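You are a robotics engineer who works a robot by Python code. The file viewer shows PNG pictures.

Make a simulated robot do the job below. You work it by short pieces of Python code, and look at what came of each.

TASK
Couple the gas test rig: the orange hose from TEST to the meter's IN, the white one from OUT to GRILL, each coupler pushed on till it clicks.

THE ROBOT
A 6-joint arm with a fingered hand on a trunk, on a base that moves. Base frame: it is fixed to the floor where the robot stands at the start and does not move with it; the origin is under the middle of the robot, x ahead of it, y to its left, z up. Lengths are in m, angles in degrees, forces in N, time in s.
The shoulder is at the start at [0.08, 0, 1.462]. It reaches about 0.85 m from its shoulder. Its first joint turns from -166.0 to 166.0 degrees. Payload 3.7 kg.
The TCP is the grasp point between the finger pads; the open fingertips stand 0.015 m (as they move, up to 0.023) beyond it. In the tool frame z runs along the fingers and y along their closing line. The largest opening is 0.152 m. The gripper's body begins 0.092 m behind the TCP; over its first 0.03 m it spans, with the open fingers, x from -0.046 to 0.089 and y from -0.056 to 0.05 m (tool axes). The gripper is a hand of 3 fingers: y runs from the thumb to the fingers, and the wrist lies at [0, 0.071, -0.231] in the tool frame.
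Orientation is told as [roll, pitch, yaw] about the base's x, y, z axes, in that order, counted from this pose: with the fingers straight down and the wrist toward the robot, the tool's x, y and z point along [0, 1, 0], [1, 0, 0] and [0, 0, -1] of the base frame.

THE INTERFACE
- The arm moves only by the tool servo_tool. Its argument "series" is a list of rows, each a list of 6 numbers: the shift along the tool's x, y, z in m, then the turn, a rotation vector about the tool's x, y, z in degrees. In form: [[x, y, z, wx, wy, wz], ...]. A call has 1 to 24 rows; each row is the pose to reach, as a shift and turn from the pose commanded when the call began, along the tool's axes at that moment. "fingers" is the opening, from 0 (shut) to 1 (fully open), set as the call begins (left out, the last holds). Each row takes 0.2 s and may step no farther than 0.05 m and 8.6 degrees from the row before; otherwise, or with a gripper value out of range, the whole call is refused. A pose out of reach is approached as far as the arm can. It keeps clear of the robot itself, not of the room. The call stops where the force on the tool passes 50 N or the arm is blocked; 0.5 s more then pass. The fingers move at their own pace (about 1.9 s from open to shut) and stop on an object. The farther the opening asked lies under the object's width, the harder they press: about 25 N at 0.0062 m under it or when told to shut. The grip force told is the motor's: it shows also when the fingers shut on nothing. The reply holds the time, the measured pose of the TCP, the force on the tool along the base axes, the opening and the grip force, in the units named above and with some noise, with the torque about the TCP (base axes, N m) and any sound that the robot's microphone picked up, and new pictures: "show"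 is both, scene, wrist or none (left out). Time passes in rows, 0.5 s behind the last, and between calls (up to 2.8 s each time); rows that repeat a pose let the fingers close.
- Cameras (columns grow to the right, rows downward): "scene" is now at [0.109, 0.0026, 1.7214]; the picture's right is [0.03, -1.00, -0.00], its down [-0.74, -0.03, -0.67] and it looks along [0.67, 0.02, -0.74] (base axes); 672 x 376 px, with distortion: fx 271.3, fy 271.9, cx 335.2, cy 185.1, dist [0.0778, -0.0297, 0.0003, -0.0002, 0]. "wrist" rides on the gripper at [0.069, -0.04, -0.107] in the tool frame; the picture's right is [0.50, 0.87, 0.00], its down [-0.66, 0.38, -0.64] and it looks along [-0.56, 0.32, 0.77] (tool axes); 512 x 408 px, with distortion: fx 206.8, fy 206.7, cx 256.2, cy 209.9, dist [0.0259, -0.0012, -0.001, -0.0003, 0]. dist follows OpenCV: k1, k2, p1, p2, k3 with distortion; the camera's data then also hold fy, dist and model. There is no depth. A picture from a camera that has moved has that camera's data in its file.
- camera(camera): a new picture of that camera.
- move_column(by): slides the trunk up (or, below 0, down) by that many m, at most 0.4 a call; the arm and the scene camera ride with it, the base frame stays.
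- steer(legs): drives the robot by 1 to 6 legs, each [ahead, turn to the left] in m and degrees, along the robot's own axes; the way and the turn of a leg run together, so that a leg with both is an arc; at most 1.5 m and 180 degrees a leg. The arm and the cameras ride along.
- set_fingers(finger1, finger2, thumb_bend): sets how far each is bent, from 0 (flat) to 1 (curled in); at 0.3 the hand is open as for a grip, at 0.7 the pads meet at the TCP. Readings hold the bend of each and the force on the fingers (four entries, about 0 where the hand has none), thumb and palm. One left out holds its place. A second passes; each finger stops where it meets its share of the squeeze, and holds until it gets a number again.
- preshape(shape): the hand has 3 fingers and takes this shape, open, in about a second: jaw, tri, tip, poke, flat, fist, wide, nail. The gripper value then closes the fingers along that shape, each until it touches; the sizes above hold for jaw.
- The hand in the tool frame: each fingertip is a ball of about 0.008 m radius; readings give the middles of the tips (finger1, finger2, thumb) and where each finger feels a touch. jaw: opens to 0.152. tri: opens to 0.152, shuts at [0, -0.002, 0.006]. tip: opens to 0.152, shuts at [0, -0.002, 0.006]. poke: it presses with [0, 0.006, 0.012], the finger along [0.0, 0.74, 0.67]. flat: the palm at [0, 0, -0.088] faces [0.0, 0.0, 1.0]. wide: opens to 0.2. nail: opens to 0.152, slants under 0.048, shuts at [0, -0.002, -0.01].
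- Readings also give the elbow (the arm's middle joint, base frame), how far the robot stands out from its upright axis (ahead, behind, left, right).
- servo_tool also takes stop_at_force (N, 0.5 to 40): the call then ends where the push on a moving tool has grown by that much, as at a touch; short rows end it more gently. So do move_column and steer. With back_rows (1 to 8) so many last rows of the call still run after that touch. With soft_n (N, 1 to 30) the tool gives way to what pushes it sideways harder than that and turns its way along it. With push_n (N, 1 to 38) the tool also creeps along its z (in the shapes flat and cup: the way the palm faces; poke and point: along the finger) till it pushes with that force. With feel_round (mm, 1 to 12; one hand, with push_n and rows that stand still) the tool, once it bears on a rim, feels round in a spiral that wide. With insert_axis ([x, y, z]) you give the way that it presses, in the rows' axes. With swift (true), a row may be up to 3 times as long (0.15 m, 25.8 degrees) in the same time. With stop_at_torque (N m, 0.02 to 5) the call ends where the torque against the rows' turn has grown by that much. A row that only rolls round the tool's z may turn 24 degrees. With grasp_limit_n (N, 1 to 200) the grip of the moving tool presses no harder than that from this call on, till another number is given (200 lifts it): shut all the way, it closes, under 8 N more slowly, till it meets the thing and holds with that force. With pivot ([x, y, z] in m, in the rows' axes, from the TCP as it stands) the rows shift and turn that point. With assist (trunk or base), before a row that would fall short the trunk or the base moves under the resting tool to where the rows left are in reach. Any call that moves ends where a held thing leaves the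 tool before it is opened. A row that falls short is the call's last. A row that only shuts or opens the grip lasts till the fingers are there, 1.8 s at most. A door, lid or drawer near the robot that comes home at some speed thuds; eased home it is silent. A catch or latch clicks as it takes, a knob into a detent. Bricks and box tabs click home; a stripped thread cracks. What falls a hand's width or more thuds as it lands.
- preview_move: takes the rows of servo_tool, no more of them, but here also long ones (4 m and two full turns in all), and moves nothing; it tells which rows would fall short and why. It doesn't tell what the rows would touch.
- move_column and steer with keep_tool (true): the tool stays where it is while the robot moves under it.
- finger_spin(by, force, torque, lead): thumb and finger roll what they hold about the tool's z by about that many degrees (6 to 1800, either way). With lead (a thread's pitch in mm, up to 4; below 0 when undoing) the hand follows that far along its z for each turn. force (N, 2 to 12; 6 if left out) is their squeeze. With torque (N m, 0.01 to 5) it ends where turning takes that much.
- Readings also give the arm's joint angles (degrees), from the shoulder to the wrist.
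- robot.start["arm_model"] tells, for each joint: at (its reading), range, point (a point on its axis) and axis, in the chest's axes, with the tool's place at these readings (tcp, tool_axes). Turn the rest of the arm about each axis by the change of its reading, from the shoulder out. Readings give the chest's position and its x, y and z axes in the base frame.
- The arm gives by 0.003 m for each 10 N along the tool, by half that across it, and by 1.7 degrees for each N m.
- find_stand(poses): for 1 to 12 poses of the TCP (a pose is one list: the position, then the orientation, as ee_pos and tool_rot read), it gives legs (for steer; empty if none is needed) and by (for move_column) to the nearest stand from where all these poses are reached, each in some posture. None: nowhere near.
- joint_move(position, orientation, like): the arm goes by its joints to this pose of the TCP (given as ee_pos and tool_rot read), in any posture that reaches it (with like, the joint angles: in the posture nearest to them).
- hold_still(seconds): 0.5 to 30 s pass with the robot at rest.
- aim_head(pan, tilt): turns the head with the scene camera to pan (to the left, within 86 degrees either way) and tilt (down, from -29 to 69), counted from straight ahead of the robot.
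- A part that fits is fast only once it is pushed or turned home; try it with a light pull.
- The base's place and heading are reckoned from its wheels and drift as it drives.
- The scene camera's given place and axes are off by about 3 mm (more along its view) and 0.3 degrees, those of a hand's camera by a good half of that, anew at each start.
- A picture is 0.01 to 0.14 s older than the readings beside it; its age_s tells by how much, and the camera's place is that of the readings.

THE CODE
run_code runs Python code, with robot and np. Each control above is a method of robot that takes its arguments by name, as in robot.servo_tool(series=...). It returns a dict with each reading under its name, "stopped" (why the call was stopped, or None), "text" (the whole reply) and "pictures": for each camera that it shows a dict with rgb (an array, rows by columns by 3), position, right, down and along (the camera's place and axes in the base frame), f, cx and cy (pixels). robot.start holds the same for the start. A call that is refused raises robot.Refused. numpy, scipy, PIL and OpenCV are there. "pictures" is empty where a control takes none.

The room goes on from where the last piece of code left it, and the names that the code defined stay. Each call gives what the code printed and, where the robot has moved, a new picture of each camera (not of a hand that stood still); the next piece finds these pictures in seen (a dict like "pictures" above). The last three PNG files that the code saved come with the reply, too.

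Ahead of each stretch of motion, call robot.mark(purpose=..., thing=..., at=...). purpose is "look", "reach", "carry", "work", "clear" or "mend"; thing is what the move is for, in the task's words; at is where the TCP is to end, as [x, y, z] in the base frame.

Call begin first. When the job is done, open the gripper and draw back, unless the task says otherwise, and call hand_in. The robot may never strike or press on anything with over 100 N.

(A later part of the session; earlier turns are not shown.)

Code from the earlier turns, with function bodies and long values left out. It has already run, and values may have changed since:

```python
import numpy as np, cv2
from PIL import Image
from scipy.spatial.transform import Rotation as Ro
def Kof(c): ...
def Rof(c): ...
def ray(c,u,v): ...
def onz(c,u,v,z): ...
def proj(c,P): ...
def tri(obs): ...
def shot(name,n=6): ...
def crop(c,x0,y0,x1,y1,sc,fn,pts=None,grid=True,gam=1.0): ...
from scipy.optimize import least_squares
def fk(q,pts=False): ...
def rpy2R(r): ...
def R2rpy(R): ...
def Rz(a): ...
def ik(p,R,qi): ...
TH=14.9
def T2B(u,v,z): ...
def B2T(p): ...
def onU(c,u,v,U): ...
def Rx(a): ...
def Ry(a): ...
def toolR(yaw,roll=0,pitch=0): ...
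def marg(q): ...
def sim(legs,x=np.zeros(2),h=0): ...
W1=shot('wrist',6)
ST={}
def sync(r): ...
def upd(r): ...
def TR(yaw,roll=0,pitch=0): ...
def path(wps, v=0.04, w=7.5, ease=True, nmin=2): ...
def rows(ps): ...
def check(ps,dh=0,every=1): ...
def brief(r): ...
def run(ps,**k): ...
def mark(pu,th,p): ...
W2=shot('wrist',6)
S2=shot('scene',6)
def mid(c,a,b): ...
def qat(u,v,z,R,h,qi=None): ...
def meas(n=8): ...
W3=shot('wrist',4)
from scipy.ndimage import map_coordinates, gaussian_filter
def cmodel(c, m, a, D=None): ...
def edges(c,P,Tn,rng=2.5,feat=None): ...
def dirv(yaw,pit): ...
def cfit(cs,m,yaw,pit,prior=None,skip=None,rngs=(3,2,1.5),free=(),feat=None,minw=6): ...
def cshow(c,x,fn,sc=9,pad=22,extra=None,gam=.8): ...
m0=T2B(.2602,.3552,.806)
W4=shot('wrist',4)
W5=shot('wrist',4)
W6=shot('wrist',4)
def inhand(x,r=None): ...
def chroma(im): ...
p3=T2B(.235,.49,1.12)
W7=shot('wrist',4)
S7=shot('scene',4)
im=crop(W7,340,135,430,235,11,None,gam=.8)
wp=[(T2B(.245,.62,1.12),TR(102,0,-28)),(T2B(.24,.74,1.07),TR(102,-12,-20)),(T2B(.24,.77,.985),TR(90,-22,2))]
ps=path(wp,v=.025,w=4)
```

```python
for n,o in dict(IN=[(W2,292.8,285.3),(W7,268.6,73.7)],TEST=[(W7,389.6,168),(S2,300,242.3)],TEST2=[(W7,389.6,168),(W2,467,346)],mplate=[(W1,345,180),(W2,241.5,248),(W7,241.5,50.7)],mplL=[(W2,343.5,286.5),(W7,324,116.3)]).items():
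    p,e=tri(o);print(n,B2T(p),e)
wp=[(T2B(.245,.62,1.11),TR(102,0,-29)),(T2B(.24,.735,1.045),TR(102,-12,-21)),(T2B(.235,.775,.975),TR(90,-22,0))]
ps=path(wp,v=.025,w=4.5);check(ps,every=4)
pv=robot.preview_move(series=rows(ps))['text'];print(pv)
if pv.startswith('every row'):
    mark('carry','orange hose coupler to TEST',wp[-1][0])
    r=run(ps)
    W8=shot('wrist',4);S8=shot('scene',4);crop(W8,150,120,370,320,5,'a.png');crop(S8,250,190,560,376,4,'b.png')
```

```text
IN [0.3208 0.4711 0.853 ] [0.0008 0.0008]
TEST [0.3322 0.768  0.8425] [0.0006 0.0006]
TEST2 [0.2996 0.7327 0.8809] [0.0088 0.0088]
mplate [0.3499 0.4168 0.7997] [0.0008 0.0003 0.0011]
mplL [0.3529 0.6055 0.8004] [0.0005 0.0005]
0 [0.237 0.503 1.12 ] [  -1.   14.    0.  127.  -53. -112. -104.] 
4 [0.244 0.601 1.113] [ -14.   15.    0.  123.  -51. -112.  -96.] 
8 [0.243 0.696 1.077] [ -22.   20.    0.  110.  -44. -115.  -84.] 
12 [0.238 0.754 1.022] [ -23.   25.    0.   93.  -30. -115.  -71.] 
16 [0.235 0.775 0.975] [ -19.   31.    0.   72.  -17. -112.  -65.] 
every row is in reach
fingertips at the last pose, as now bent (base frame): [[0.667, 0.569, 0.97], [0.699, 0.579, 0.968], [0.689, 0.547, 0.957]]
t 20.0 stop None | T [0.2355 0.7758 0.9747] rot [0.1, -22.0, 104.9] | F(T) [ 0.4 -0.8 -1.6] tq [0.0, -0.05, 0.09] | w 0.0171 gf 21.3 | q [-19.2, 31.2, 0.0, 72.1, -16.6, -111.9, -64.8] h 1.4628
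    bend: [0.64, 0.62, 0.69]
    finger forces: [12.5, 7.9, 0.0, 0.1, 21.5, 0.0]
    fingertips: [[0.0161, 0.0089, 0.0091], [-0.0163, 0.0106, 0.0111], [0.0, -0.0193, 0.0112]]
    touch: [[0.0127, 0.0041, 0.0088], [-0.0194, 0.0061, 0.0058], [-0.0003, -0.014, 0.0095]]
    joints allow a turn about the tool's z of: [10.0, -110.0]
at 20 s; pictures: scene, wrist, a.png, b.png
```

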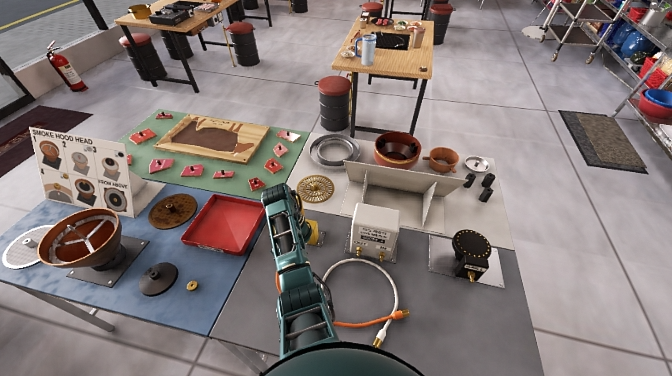

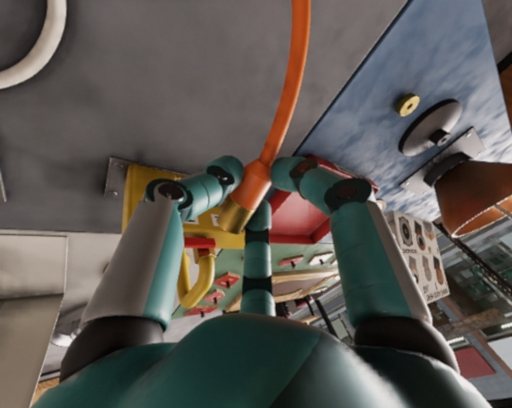

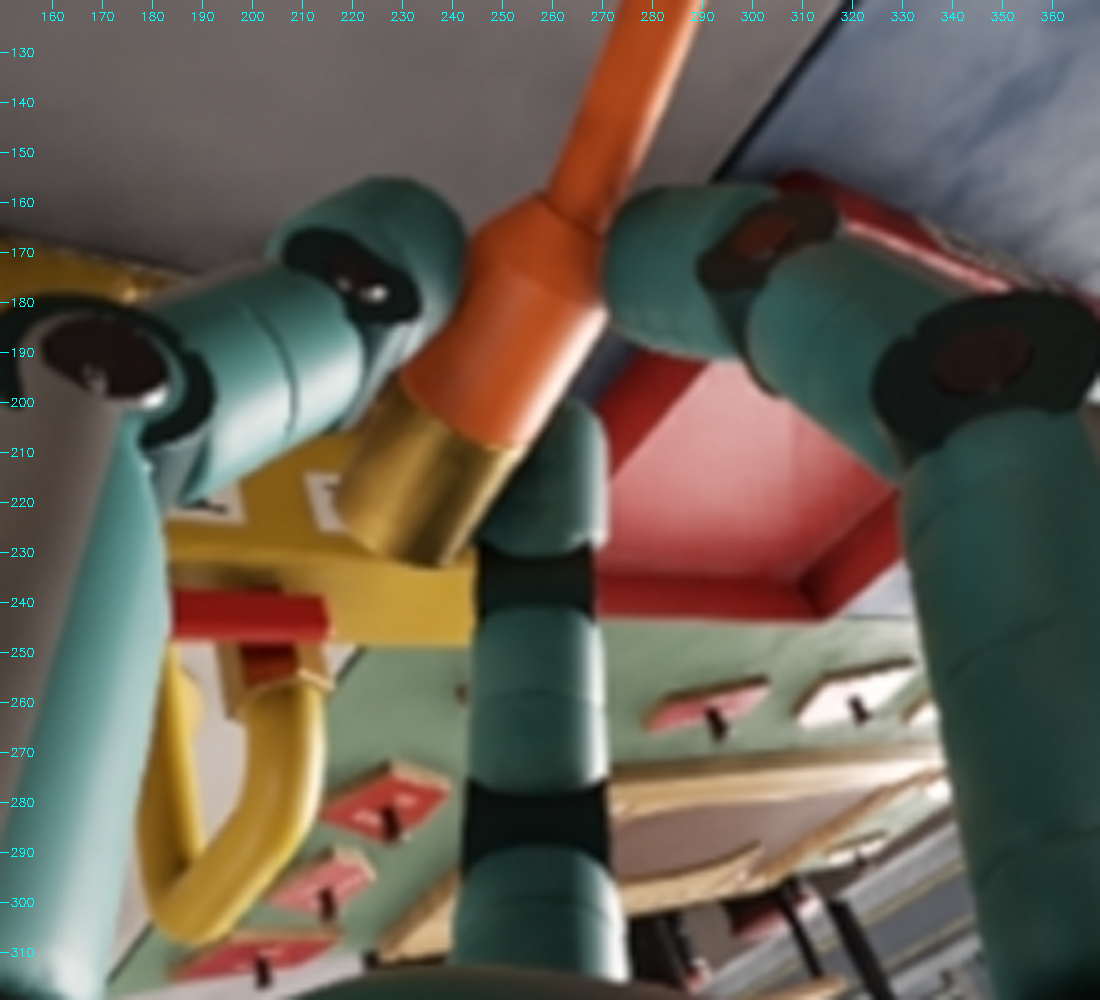

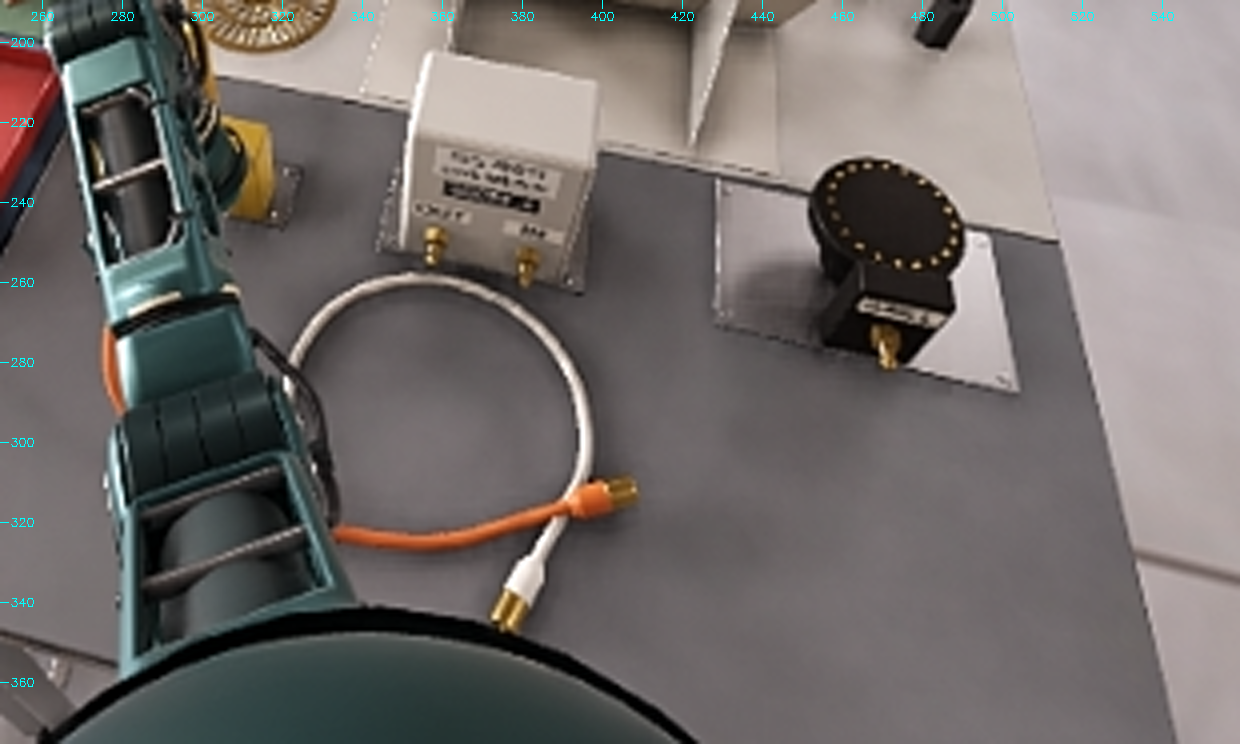

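```python
CAMR=Rof(W6).T@rpy2R([-0.4,-2.8,104.7]);CAMP=np.array([.0689,-.0405,-.1068])
for w,rr_ in[(W8,ST['r'])]:
    R=rpy2R(rr_['tool_rot']);print(R.T@(w['position']-rr_['ee_pos']),(Rof(w).T@R))
def toolcam(w):
    c=dict(w);c['position']=CAMP.copy();c['right'],c['down'],c['along']=CAMR;return c
for w,fn in[(W5,'a.png'),(W8,'b.png')]:
    crop(w,205,145,285,240,12,fn,gam=.75)
```

```text
[ 0.0694 -0.0414 -0.1072] [[ 0.4993  0.8664 -0.0024]
 [-0.6645  0.3812 -0.6427]
 [-0.556   0.3225  0.7661]]
at 20 s; pictures: a.png, b.png
```

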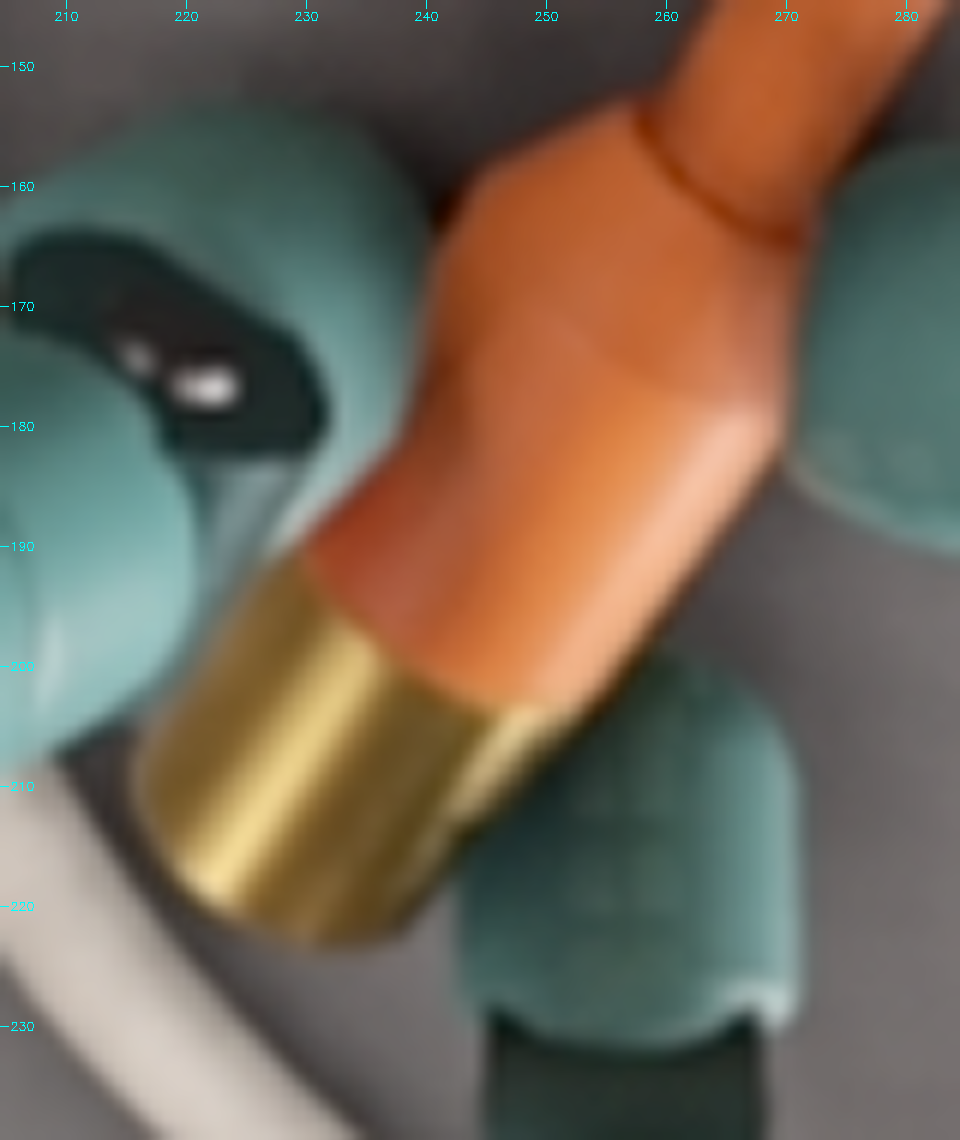

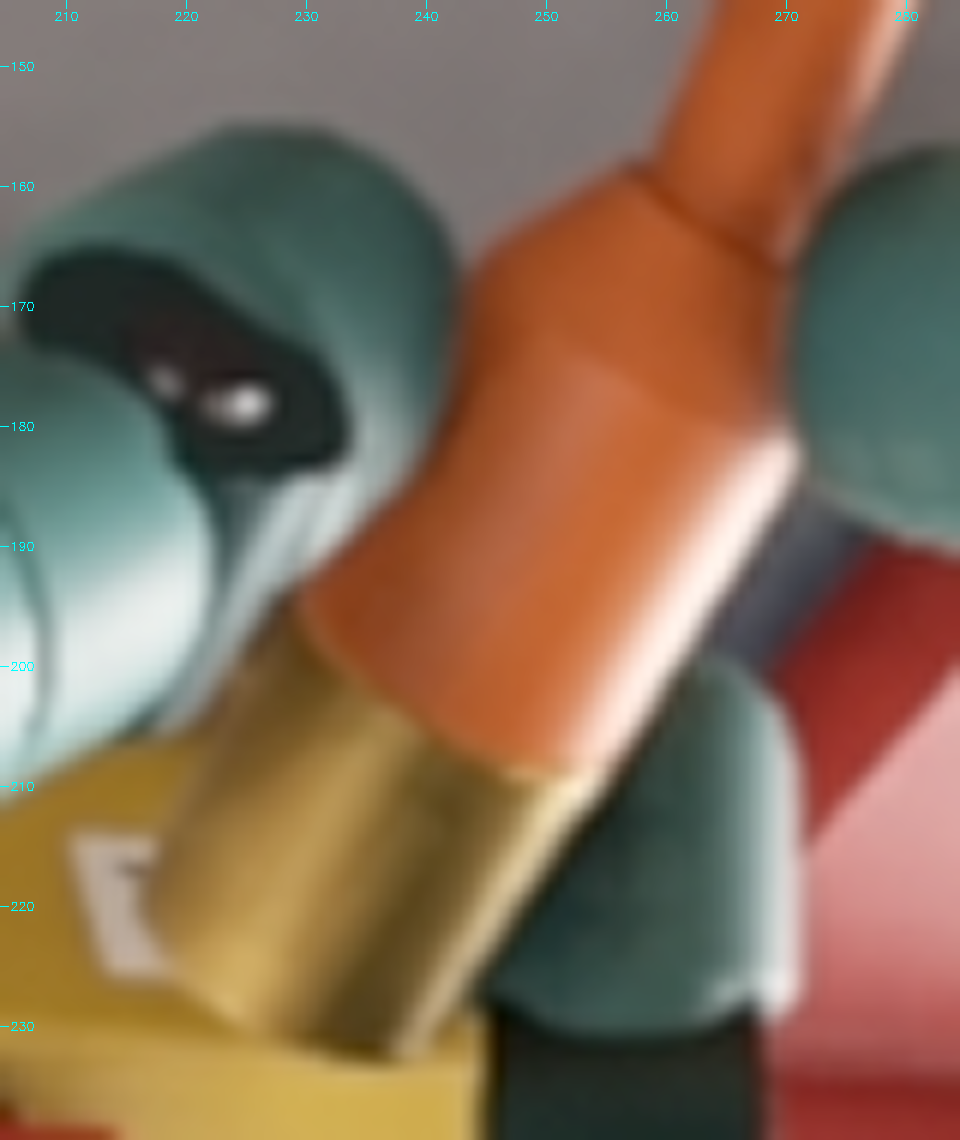

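```python
DIM=dict(rb=.0108,rs=.0101,ls=.0222,lb=.024,lc=.008,rr=.006)
def cmodel(c,m,a,D=None):
    D=D or DIM;o=np.array(c['position']);w=o-m;w=w-a*(w@a);d=np.linalg.norm(w);e1=w/d;e2=np.cross(a,e1)
    P=[];Tn=[];L=[];N=[]
    for r,s0,s1,lab in[(D['rs'],.002,D['ls']-.003,'s'),(D['rb'],D['ls']+.002,D['ls']+D['lb']-.002,'b')]:
        ca=r/d;sa=np.sqrt(1-ca*ca)
        for sg in(1,-1):
            nn=ca*e1+sg*sa*e2
            for s in np.linspace(s0,s1,10): P.append(m-a*s+r*nn);Tn.append(a);L.append(lab+('+' if sg>0 else '-'));N.append(nn)
    for r,s,lab,am in[(D['rs'],0,'m',70),(D['rb'],D['ls'],'j',65),(D['rr'],D['ls']+D['lb']+D['lc'],'r',55)]:
        for t in np.radians(np.linspace(-am,am,12)):
            P.append(m-a*s+r*(np.cos(t)*e1+np.sin(t)*e2));Tn.append(-np.sin(t)*e1+np.cos(t)*e2);L.append(lab);N.append(a)
    return np.array(P),np.array(Tn),np.array(L),np.array(N)
def edges(c,P,Tn,L,N,rng,white=False):
    im=c['rgb'].astype(float)
    uv=proj(c,P);t=proj(c,P+Tn*1e-4)-uv;t/=np.linalg.norm(t,axis=1)[:,None];n=np.c_[-t[:,1],t[:,0]]
    n*=np.sign(((proj(c,P+N*1e-4)-uv)*n).sum(1))[:,None]
    s=np.arange(-rng-3.,rng+3.01,.1);pr=0
    for k in(-.7,0,.7):
        X=uv[:,None,:]+s[None,:,None]*n[:,None,:]+k*t[:,None,:]
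        pr=pr+np.stack([map_coordinates(im[...,j],[X[...,1],X[...,0]],order=3,mode='nearest') for j in range(3)],-1)/3
    off=np.zeros(len(P));ok=np.zeros(len(P),bool);ss=s[5:-5];inr=np.abs(ss)<=rng
    for i in range(len(P)):
        p=pr[i];ins=p[np.argmin(abs(s+rng+1))]
        if ins[1]>ins[0]+4: continue   # a finger covers it
        if L[i]=='j':
            h=(p[:,0]-p[:,2])/(p[:,0]+p[:,2]+30) if white else (p[:,1]-p[:,2]+3)/(p[:,0]-p[:,2]+8)
            g=(h[10:]-h[:-10])*200
        elif L[i]=='r':
            l=p.sum(1)/3;g=((np.roll(l,15)+np.roll(l,-15))/2-l)[5:-5]*2
        else: g=np.linalg.norm(p[10:]-p[:-10],axis=1)
        pk=[k for k in range(1,len(g)-1) if inr[k] and g[k]>=g[k-1] and g[k]>g[k+1] and g[k]>10]
        if not pk: continue
        gm=max(g[k] for k in pk)
        k=max(pk,key=lambda k:g[k]) if L[i] in'jr' else [k for k in pk if g[k]>.3*gm][-1]
        off[i]=ss[k];ok[i]=True
    return uv+n*off[:,None],n,ok
def ax(y,p): return np.array([np.cos(np.radians(p))*np.cos(np.radians(y)),np.cos(np.radians(p))*np.sin(np.radians(y)),np.sin(np.radians(p))])
def axT(y,p): return Rz(TH)@ax(y,p)          # table frame: yaw to the left, pitch up
def axH(y,p): return ax(y,p)*[-1,1,-1]       # hand frame: yaw toward the fingers, pitch up toward the palm
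def cfit(cs,x0,A,prior=None,skip=(),rngs=(4,2.5,1.8),free=(),white=False):
    x=np.r_[x0[:5],[DIM[k] for k in free]]
    def DD(x): D=dict(DIM);D.update(zip(free,x[5:]));return D
    for rng in rngs:
        E=[]
        for c in cs:
            M=cmodel(c,x[:3],A(x[3],x[4]),DD(x));e,n,w=edges(c,*M,rng,white);E.append((e,n,w&~np.isin(M[2],skip)))
        def f(x):
            o=[w*((proj(c,cmodel(c,x[:3],A(x[3],x[4]),DD(x))[0])-e)*n).sum(1) for c,(e,n,w) in zip(cs,E)]
            if prior: o.append(np.array(prior(x[:3],A(x[3],x[4]))))
            return np.concatenate(o)
        s=least_squares(f,x,loss='soft_l1',f_scale=.4,x_scale=np.r_[[.001]*3,1,1,[.001]*len(free)]);x=s.x
    print('mouth',B2T(x[:3]) if A is axT else x[:3],'yaw %.1f pitch %.1f'%(x[3],x[4]),x[5:],'rms %.2f'%np.sqrt(np.mean(s.fun**2)),'n',[int(w.sum()) for _,_,w in E])
    return x
def cshow(c,x,A,fn,sc=10,pad=14,extra=None,gam=.8):
    uv=proj(c,cmodel(c,x[:3],A(x[3],x[4]))[0])
    if extra is not None: uv=np.vstack([uv,proj(c,extra)])
    a=np.maximum(uv.min(0)-pad,0).astype(int);b=np.minimum(uv.max(0)+pad,c['rgb'].shape[1::-1]).astype(int)
    return crop(c,a[0],a[1],b[0],b[1],sc,fn,uv,gam=gam)
x0=np.r_[m0,-2,0]
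x=cfit([W1,W2,W3,W4],x0,axT,free=('rb','rs','ls','lc','rr'))
x=cfit([W2,W3,W4],x0,axT,free=('rb','rs','ls','lc','rr'),prior=lambda m,a:[a[2]*300])
for w in(W1,W2,W3,W4): cfit([w],x0,axT)
x5=cfit([toolcam(W5)],np.r_[-.0335,-.005,.012,0,0],axH)
x6=cfit([toolcam(W6)],x5+[0,0,-.003,0,5],axH);x7=cfit([toolcam(W7)],x6,axH)
x8=cfit([toolcam(W8)],x6+[0,.001,-.002,2,3],axH)
cshow(toolcam(W5),x5,axH,'a.png');cshow(toolcam(W8),x8,axH,'b.png');cshow(W4,x,axT,'c.png')
```

```text
mouth [0.2591 0.3538 0.81  ] yaw -3.6 pitch 5.4 [0.0107 0.0098 0.0214 0.0072 0.009 ] rms 0.74 n [70, 71, 71, 67]
mouth [0.2522 0.3522 0.8185] yaw -2.2 pitch -0.0 [0.0097 0.0092 0.0212 0.0041 0.0052] rms 0.65 n [75, 74, 75]
mouth [0.2609 0.3504 0.8001] yaw -4.9 pitch 0.2 [] rms 0.59 n [74]
mouth [0.2618 0.3551 0.8028] yaw -2.5 pitch 0.5 [] rms 0.44 n [75]
mouth [0.2625 0.3539 0.8046] yaw -3.0 pitch 1.6 [] rms 0.46 n [75]
mouth [0.2629 0.3552 0.8053] yaw -2.4 pitch 0.7 [] rms 0.59 n [75]
mouth [-0.038  -0.0076  0.0117] yaw -7.3 pitch 17.4 [] rms 0.81 n [66]
mouth [-0.0384 -0.0072  0.0085] yaw -8.0 pitch 19.3 [] rms 0.60 n [71]
mouth [-0.0355 -0.0063  0.0098] yaw -1.9 pitch 7.3 [] rms 0.84 n [69]
mouth [-0.0361 -0.0058  0.0001] yaw -6.2 pitch 27.8 [] rms 0.67 n [60]
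at 20 s; pictures: a.png, b.png, c.png
```

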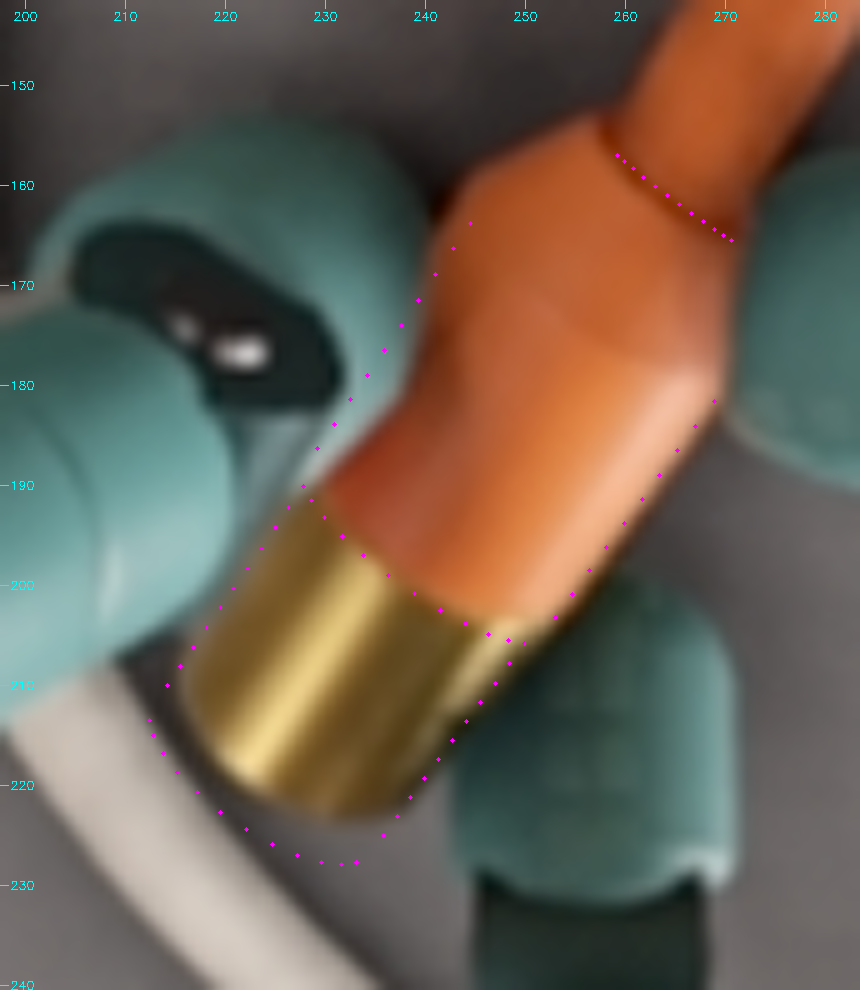

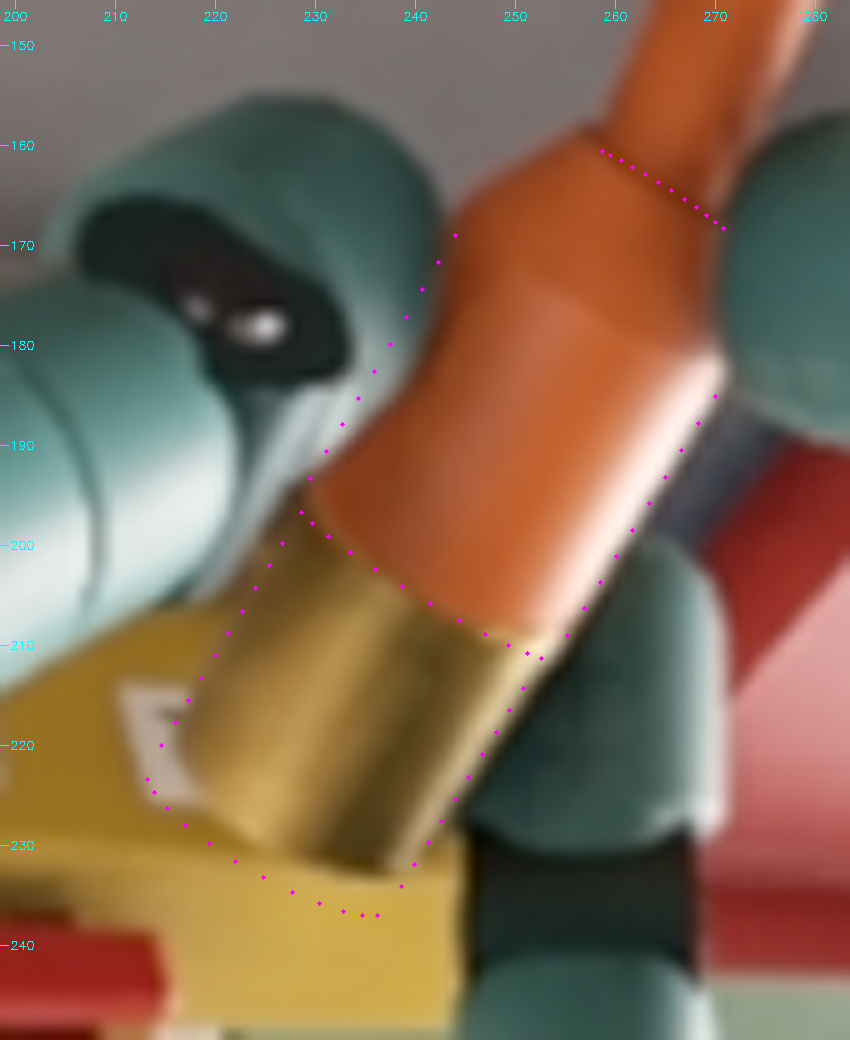

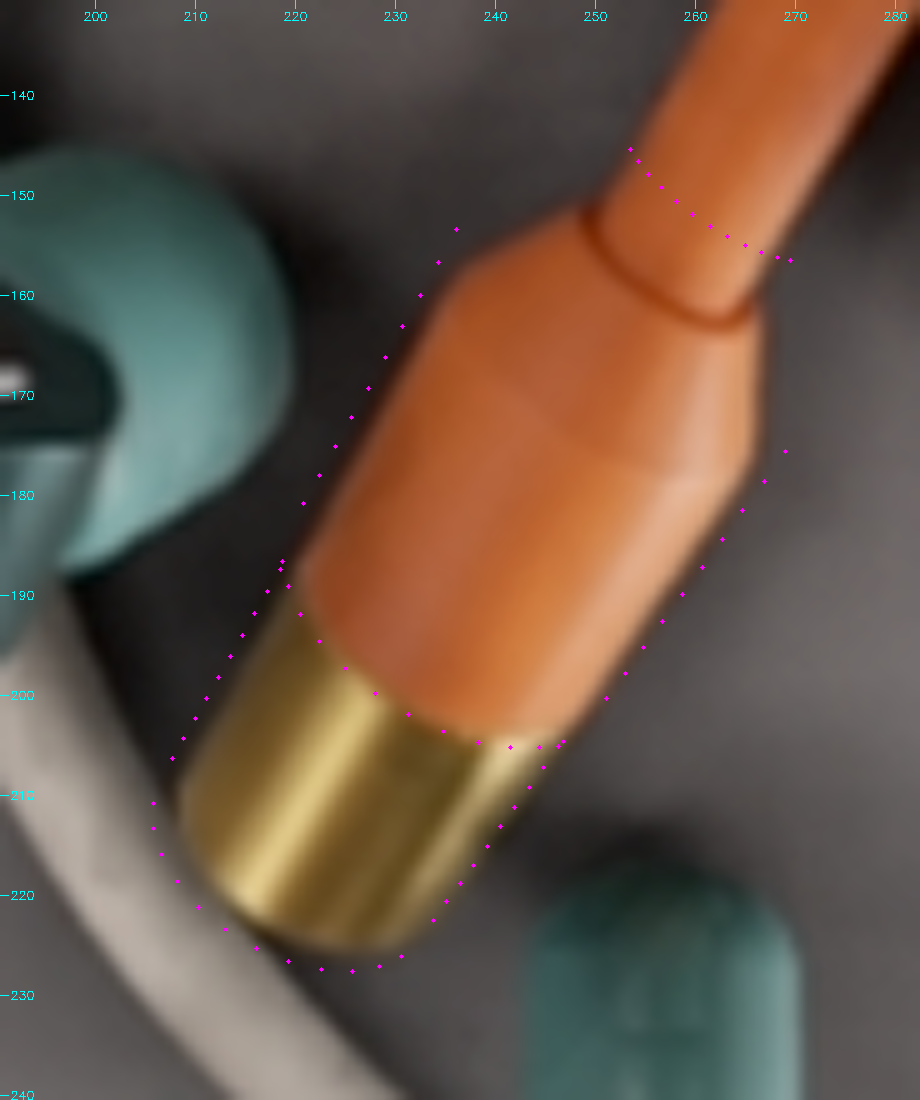

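```python
def curves(c,m,a,D):
    o=np.array(c['position']);w=o-m;w=w-a*(w@a);d=np.linalg.norm(w);e1=w/d;e2=np.cross(a,e1);out={}
    t=np.radians(np.linspace(-125,125,60))[:,None]
    for lab,r,s in[('m',D['rs'],0),('j',D['rb'],D['ls']),('c',D['rb'],D['ls']+D['lb']),('r',D['rr'],D['ls']+D['lb']+D['lc'])]:
        out[lab]=[proj(c,m-a*s+r*(np.cos(t)*e1+np.sin(t)*e2))]
    for lab,r,s0,s1 in[('s',D['rs'],-.003,D['ls']+.003),('b',D['rb'],D['ls']-.003,D['ls']+D['lb']+.003)]:
        ca=r/d;sa=np.sqrt(1-ca*ca);s=np.linspace(s0,s1,5)[:,None]
        out[lab]=[proj(c,m-a*s+r*(ca*e1+sg*sa*e2)) for sg in(1,-1)]
    return out
def cdist(pts,cvs):
    A=np.vstack([c[:-1] for c in cvs]);B=np.vstack([c[1:] for c in cvs]);d=B-A;o=[]
    for p in pts:
        t=np.clip(((p-A)*d).sum(1)/(d*d).sum(1),0,1);e=p-(A+t[:,None]*d);n=np.linalg.norm(e,axis=1);i=n.argmin()
        o.append(n[i]*np.sign(d[i,0]*e[i,1]-d[i,1]*e[i,0]))
    return np.array(o)
def PK(x0,y0,sc,**k): return {l:np.array(v,float)/sc+[x0-.5,y0-.5] for l,v in k.items()}
def mfit(obs,x0,A,prior=None,free=()):
    def DD(x): D=dict(DIM);D.update(zip(free,x[5:]));return D
    def f(x):
        o=[]
        for c,pk in obs:
            cv=curves(c,x[:3],A(x[3],x[4]),DD(x));o+=[cdist(v,cv[l])*(.5 if l=='c' else 1) for l,v in pk.items()]
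        if prior: o.append(np.array(prior(x[:3],A(x[3],x[4]))))
        return np.concatenate(o)
    s=least_squares(f,np.r_[x0[:5],[DIM[k] for k in free]],loss='soft_l1',f_scale=.5,x_scale=np.r_[[.001]*3,1,1,[.001]*len(free)]);x=s.x
    print('mouth',B2T(x[:3]) if A is axT else x[:3],'yaw %.1f pitch %.1f'%(x[3],x[4]),x[5:],'rms %.2f'%np.sqrt(np.mean(s.fun**2)))
    return x
k4=PK(191,131,10,m=[(178,800),(190,855),(225,905),(280,940),(340,954),(400,945)],j=[(300,580),(320,630),(370,680),(440,725),(500,742),(555,738)],c=[(470,365),(540,410),(620,455),(700,478),(745,480)],r=[(590,220),(615,268),(670,308),(720,323),(750,310)],b=[(440,305),(380,415),(315,540),(745,490),(660,605),(580,715)],s=[(285,595),(240,680),(190,770),(540,760),(480,845),(430,915)])
k5=PK(205,145,12,m=[(133,780),(150,840),(200,905),(260,940),(330,953),(400,938)],j=[(300,560),(330,600),(390,655),(450,695),(520,708),(570,710)],c=[(560,325),(640,375),(720,398),(770,403)],r=[(640,120),(680,180),(740,225),(795,240)],b=[(785,450),(720,535),(660,620),(600,695),(470,190)],s=[(540,775),(470,855),(425,910),(260,580),(200,655),(150,730)])
k8=PK(205,145,12,m=[(140,910),(165,965),(210,1010),(270,1042),(340,1062),(410,1062)],j=[(300,610),(330,660),(400,720),(470,760),(540,780),(590,775)],c=[(570,360),(650,405),(720,428),(780,435)],r=[(640,170),(680,210),(730,245),(775,268)],b=[(800,480),(740,580),(680,675),(625,755)],s=[(570,830),(510,920),(450,1010),(275,620),(225,710),(170,820)])
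fr=('rs','ls','lb','lc','rr')
x=mfit([(W4,k4)],x0,axT,free=fr);x=mfit([(W4,k4)],x0,axT,free=fr,prior=lambda m,a:[a[2]*300])
DIM.update(zip(fr,x[5:]));print(DIM)
x5=mfit([(toolcam(W5),k5)],np.r_[-.0335,-.005,.012,0,0],axH)
x8=mfit([(toolcam(W8),k8)],x5+[0,0,-.005,0,8],axH)
for xx in(x5,x8):
    a=axH(*xx[3:5]);print([ (xx[:3]+a*(xv-xx[0])/a[0]).round(4) for xv in(.013,0,-.018)])
```

```text
mouth [0.2608 0.3552 0.8078] yaw -1.5 pitch -0.2 [0.0102 0.0231 0.0226 0.0074 0.0055] rms 0.24
mouth [0.2607 0.3552 0.8079] yaw -1.6 pitch -0.0 [0.0102 0.0231 0.0226 0.0074 0.0055] rms 0.24
{'rb': 0.0108, 'rs': np.float64(0.010240654397353425), 'ls': np.float64(0.023054428551078143), 'lb': np.float64(0.022583600625029506), 'lc': np.float64(0.007388919243500502), 'rr': np.float64(0.005485117578672189)}
mouth [-0.0315 -0.0069  0.0122] yaw -0.6 pitch -0.5 [] rms 0.32
mouth [-0.0326 -0.0048  0.0038] yaw 1.0 pitch 7.5 [] rms 0.23
[array([ 0.013 , -0.0065,  0.0118]), array([ 0.    , -0.0066,  0.0119]), array([-0.018 , -0.0068,  0.0121])]
[array([ 0.013 , -0.0056,  0.0099]), array([ 0.    , -0.0054,  0.0081]), array([-0.018 , -0.0051,  0.0058])]
at 20 s; pictures: none, as the robot has not moved
```

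```python
def align(a,b):
    v=np.cross(a,b);s=np.linalg.norm(v)
    return np.eye(3) if s<1e-9 else Ro.from_rotvec(v/s*np.arctan2(s,a@b)).as_matrix()
NAX=axT(-.6,0)
def hold(xh,mT,roll,a=None):
    a=NAX if a is None else a
    R=TR(90,roll);R=align(R@axH(*xh[3:5]),a)@R
    return T2B(*mT)-R@xh[:3],R
for h in(1.28,1.31,1.34):
  for ro in(-20,-27,-34):
    o=[]
    for u in(.27,.30,.352):
        p,R=hold(x8,(u,.767,.852),ro);q,e=qat(*B2T(p),R,h);o.append('q4 %.0f q6 %.0f %s'%(q[3],q[5],'ERR%.3f'%e if e>1e-3 else ''))
    print(h,ro,o)
```

```text
1.28 -20 ['q4 53 q6 -115 ERR0.034', 'q4 52 q6 -115 ERR0.014', 'q4 28 q6 -103 ']
1.28 -27 ['q4 67 q6 -115 ERR0.031', 'q4 61 q6 -115 ERR0.012', 'q4 40 q6 -105 ']
1.28 -34 ['q4 75 q6 -115 ERR0.023', 'q4 68 q6 -115 ERR0.006', 'q4 46 q6 -105 ']
1.31 -20 ['q4 60 q6 -115 ERR0.016', 'q4 55 q6 -114 ', 'q4 13 q6 -92 ERR0.003']
1.31 -27 ['q4 69 q6 -115 ERR0.011', 'q4 61 q6 -113 ', 'q4 29 q6 -97 ']
1.31 -34 ['q4 74 q6 -115 ERR0.003', 'q4 65 q6 -111 ', 'q4 37 q6 -98 ']
1.34 -20 ['q4 61 q6 -114 ', 'q4 48 q6 -108 ', 'q4 13 q6 -87 ERR0.010']
1.34 -27 ['q4 66 q6 -113 ', 'q4 55 q6 -107 ', 'q4 13 q6 -85 ERR0.004']
1.34 -34 ['q4 70 q6 -110 ', 'q4 59 q6 -105 ', 'q4 21 q6 -86 ']
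at 20 s; pictures: none, as the robot has not moved
```

```python
def onplane(c,u,v,n,d):
    o,dd=ray(c,u,v);n=np.array(n,float);return o+dd*(d-n@o)/(n@dd)
crop(W8,60,140,300,345,5,'a.png',gam=.8)
crop(W6,190,200,310,320,9,'b.png',gam=.8)
c8=toolcam(W8)
for xx in(.008,.010,.012): print(xx,[onplane(c8,u,v,[1,0,0],xx).round(4) for u,v in[(220.5,176),(169.5,191)]])
for n,o in dict(labIN_a=[(W7,268.5,106.3),(W6,243,243)],labIN_b=[(W7,238.3,94.5),(W6,211,231)],blk=[(W7,249,113),(W6,227,249)],lab2=[(W7,237,120.5),(W6,221,264)]).items():
    p,e=tri(o);print(n,B2T(p),e)
```

```text
0.008 [array([ 0.008 , -0.0279, -0.0075]), array([ 0.008 , -0.0468, -0.0356])]
0.01 [array([ 0.01  , -0.0283, -0.0108]), array([ 0.01  , -0.0466, -0.038 ])]
0.012 [array([ 0.012 , -0.0287, -0.014 ]), array([ 0.012 , -0.0464, -0.0403])]
labIN_a [0.3302 0.489  0.9096] [0.0037 0.0037]
labIN_b [0.3539 0.4451 0.8901] [0.0009 0.0009]
blk [0.3523 0.4716 0.9137] [0.0004 0.0004]
lab2 [0.3463 0.4615 0.9458] [0.0021 0.0021]
at 20 s; pictures: a.png, b.png
```

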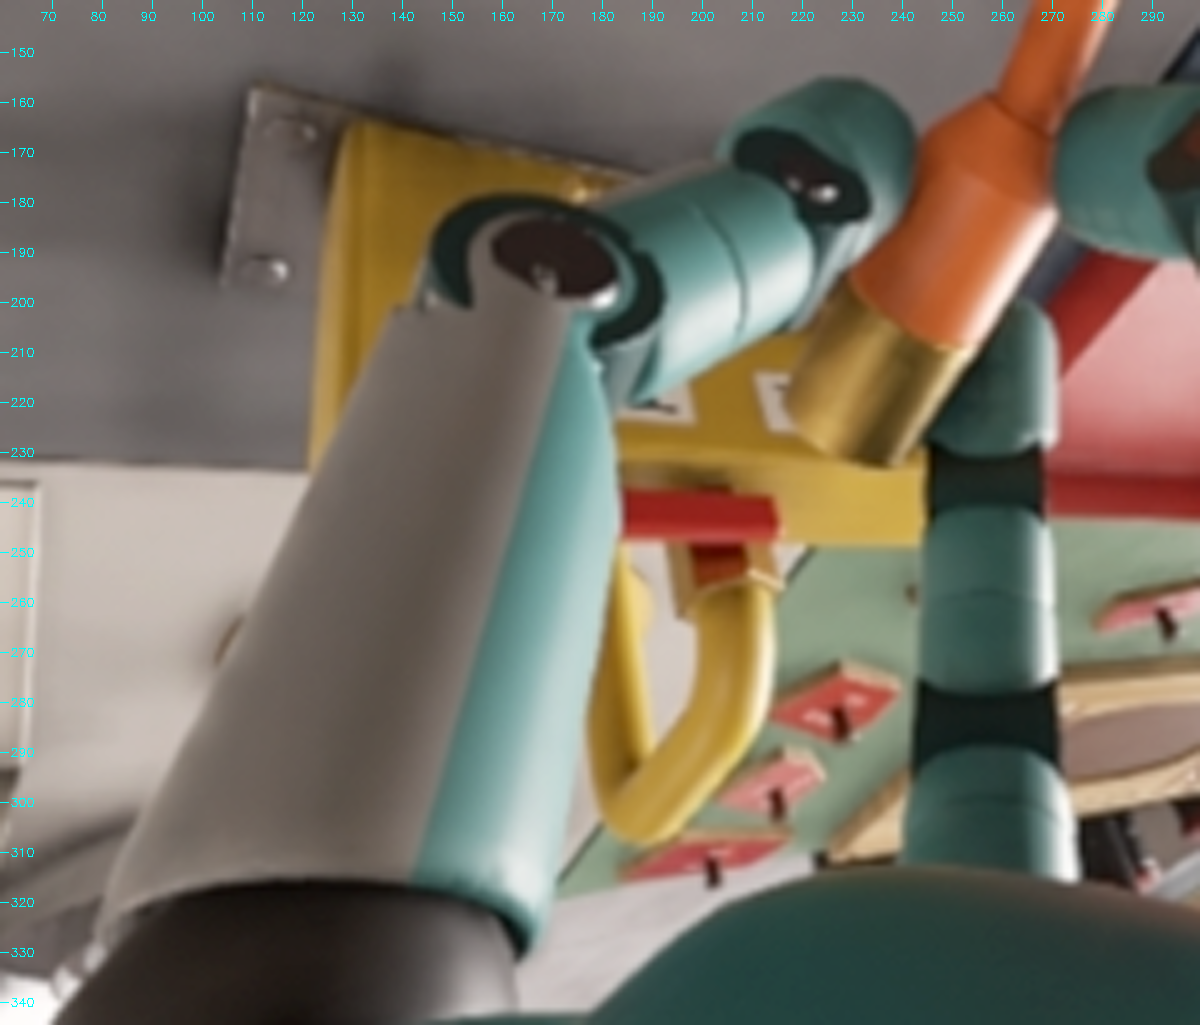

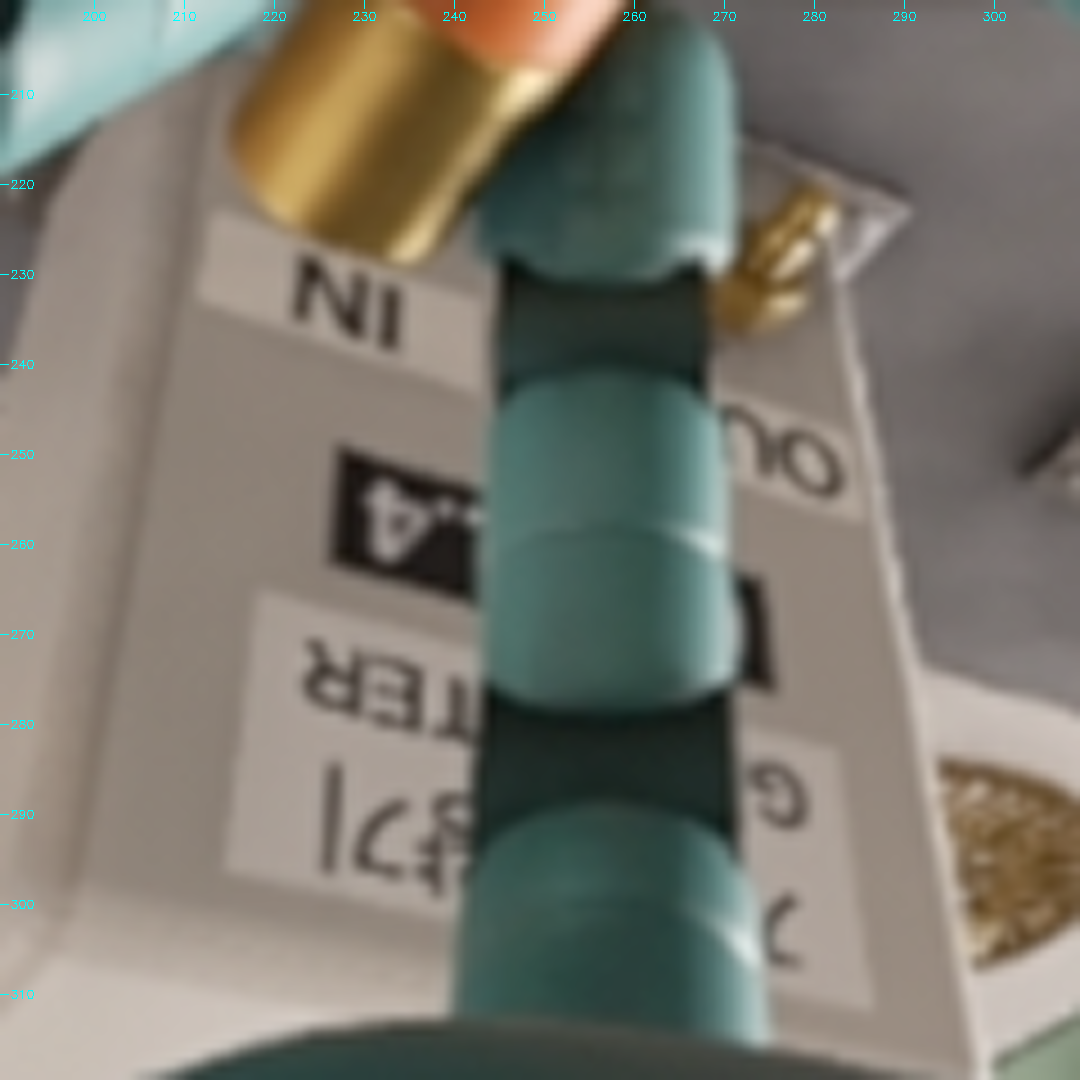

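```python
ST['p'],ST['R']=np.array(ST['r']['ee_pos']),rpy2R(ST['r']['tool_rot'])
p,R=hold(x8,(.287,.767,.853+.122),-26)
ps=path([(p,R)],v=.012,w=3.5);check(ps)
pv=robot.preview_move(series=rows(ps))['text'];print(pv)
if pv.startswith('every row'):
    mark('carry','orange hose coupler to TEST',p-[0,0,.122])
    r=run(ps)
    r=robot.move_column(by=-.122);sync(r);brief(r)
    W9=shot('wrist',4);S9=shot('scene',4);crop(W9,170,145,290,290,8,'a.png',gam=.8);crop(S9,220,190,560,376,4,'b.png')
```

```text
0 [0.239 0.775 0.976] [ -18.   32.    0.   70.  -16. -112.  -66.] 
1 [0.245 0.772 0.98 ] [ -16.   35.    0.   67.  -14. -111.  -68.] 
2 [0.252 0.77  0.983] [ -15.   37.    0.   62.  -12. -111.  -69.] 
3 [0.255 0.769 0.985] [ -14.   38.    0.   60.  -11. -110.  -70.] 
every row is in reach
fingertips at the last pose, as now bent (base frame): [[0.687, 0.566, 0.983], [0.718, 0.577, 0.977], [0.708, 0.548, 0.967]]
t 23.6 stop None | T [0.2549 0.7679 0.9852] rot [7.9, -26.0, 103.0] | F(T) [-1.  -0.  -1.6] tq [-0.03, -0.02, 0.06] | w 0.0162 gf 20.3 | q [-13.9, 38.1, 0.0, 61.1, -10.5, -110.7, -70.1] h 1.4627
    bend: [0.64, 0.62, 0.69]
    finger forces: [12.3, 7.5, 0.0, 0.0, 20.7, 0.1]
    fingertips: [[0.0161, 0.0089, 0.0091], [-0.0163, 0.0106, 0.0111], [0.0002, -0.0186, 0.0111]]
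    touch: [[0.0131, 0.0051, 0.0096], [-0.0179, 0.0056, 0.0067], [-0.0004, -0.0129, 0.01]]
    joints allow a turn about the tool's z of: [10.0, -100.0]
t 25.7 stop None | T [0.255  0.7677 0.8652] rot [7.9, -26.0, 103.0] | F(T) [ 0.1 -0.1  0. ] tq [-0.05, 0.0, 0.06] | w 0.0164 gf 20.5 | q [-14.0, 38.1, 0.0, 61.0, -10.6, -110.7, -70.0] h 1.3412
    bend: [0.64, 0.62, 0.69]
    finger forces: [13.2, 7.2, 0.1, 0.0, 20.5, 0.0]
    fingertips: [[0.0161, 0.0089, 0.0091], [-0.0163, 0.0106, 0.0111], [0.0002, -0.0186, 0.0111]]
    touch: [[0.0133, 0.0051, 0.0096], [-0.0167, 0.007, 0.0057], [0.0003, -0.0125, 0.0102]]
at 26 s; pictures: scene, wrist, a.png, b.png
```

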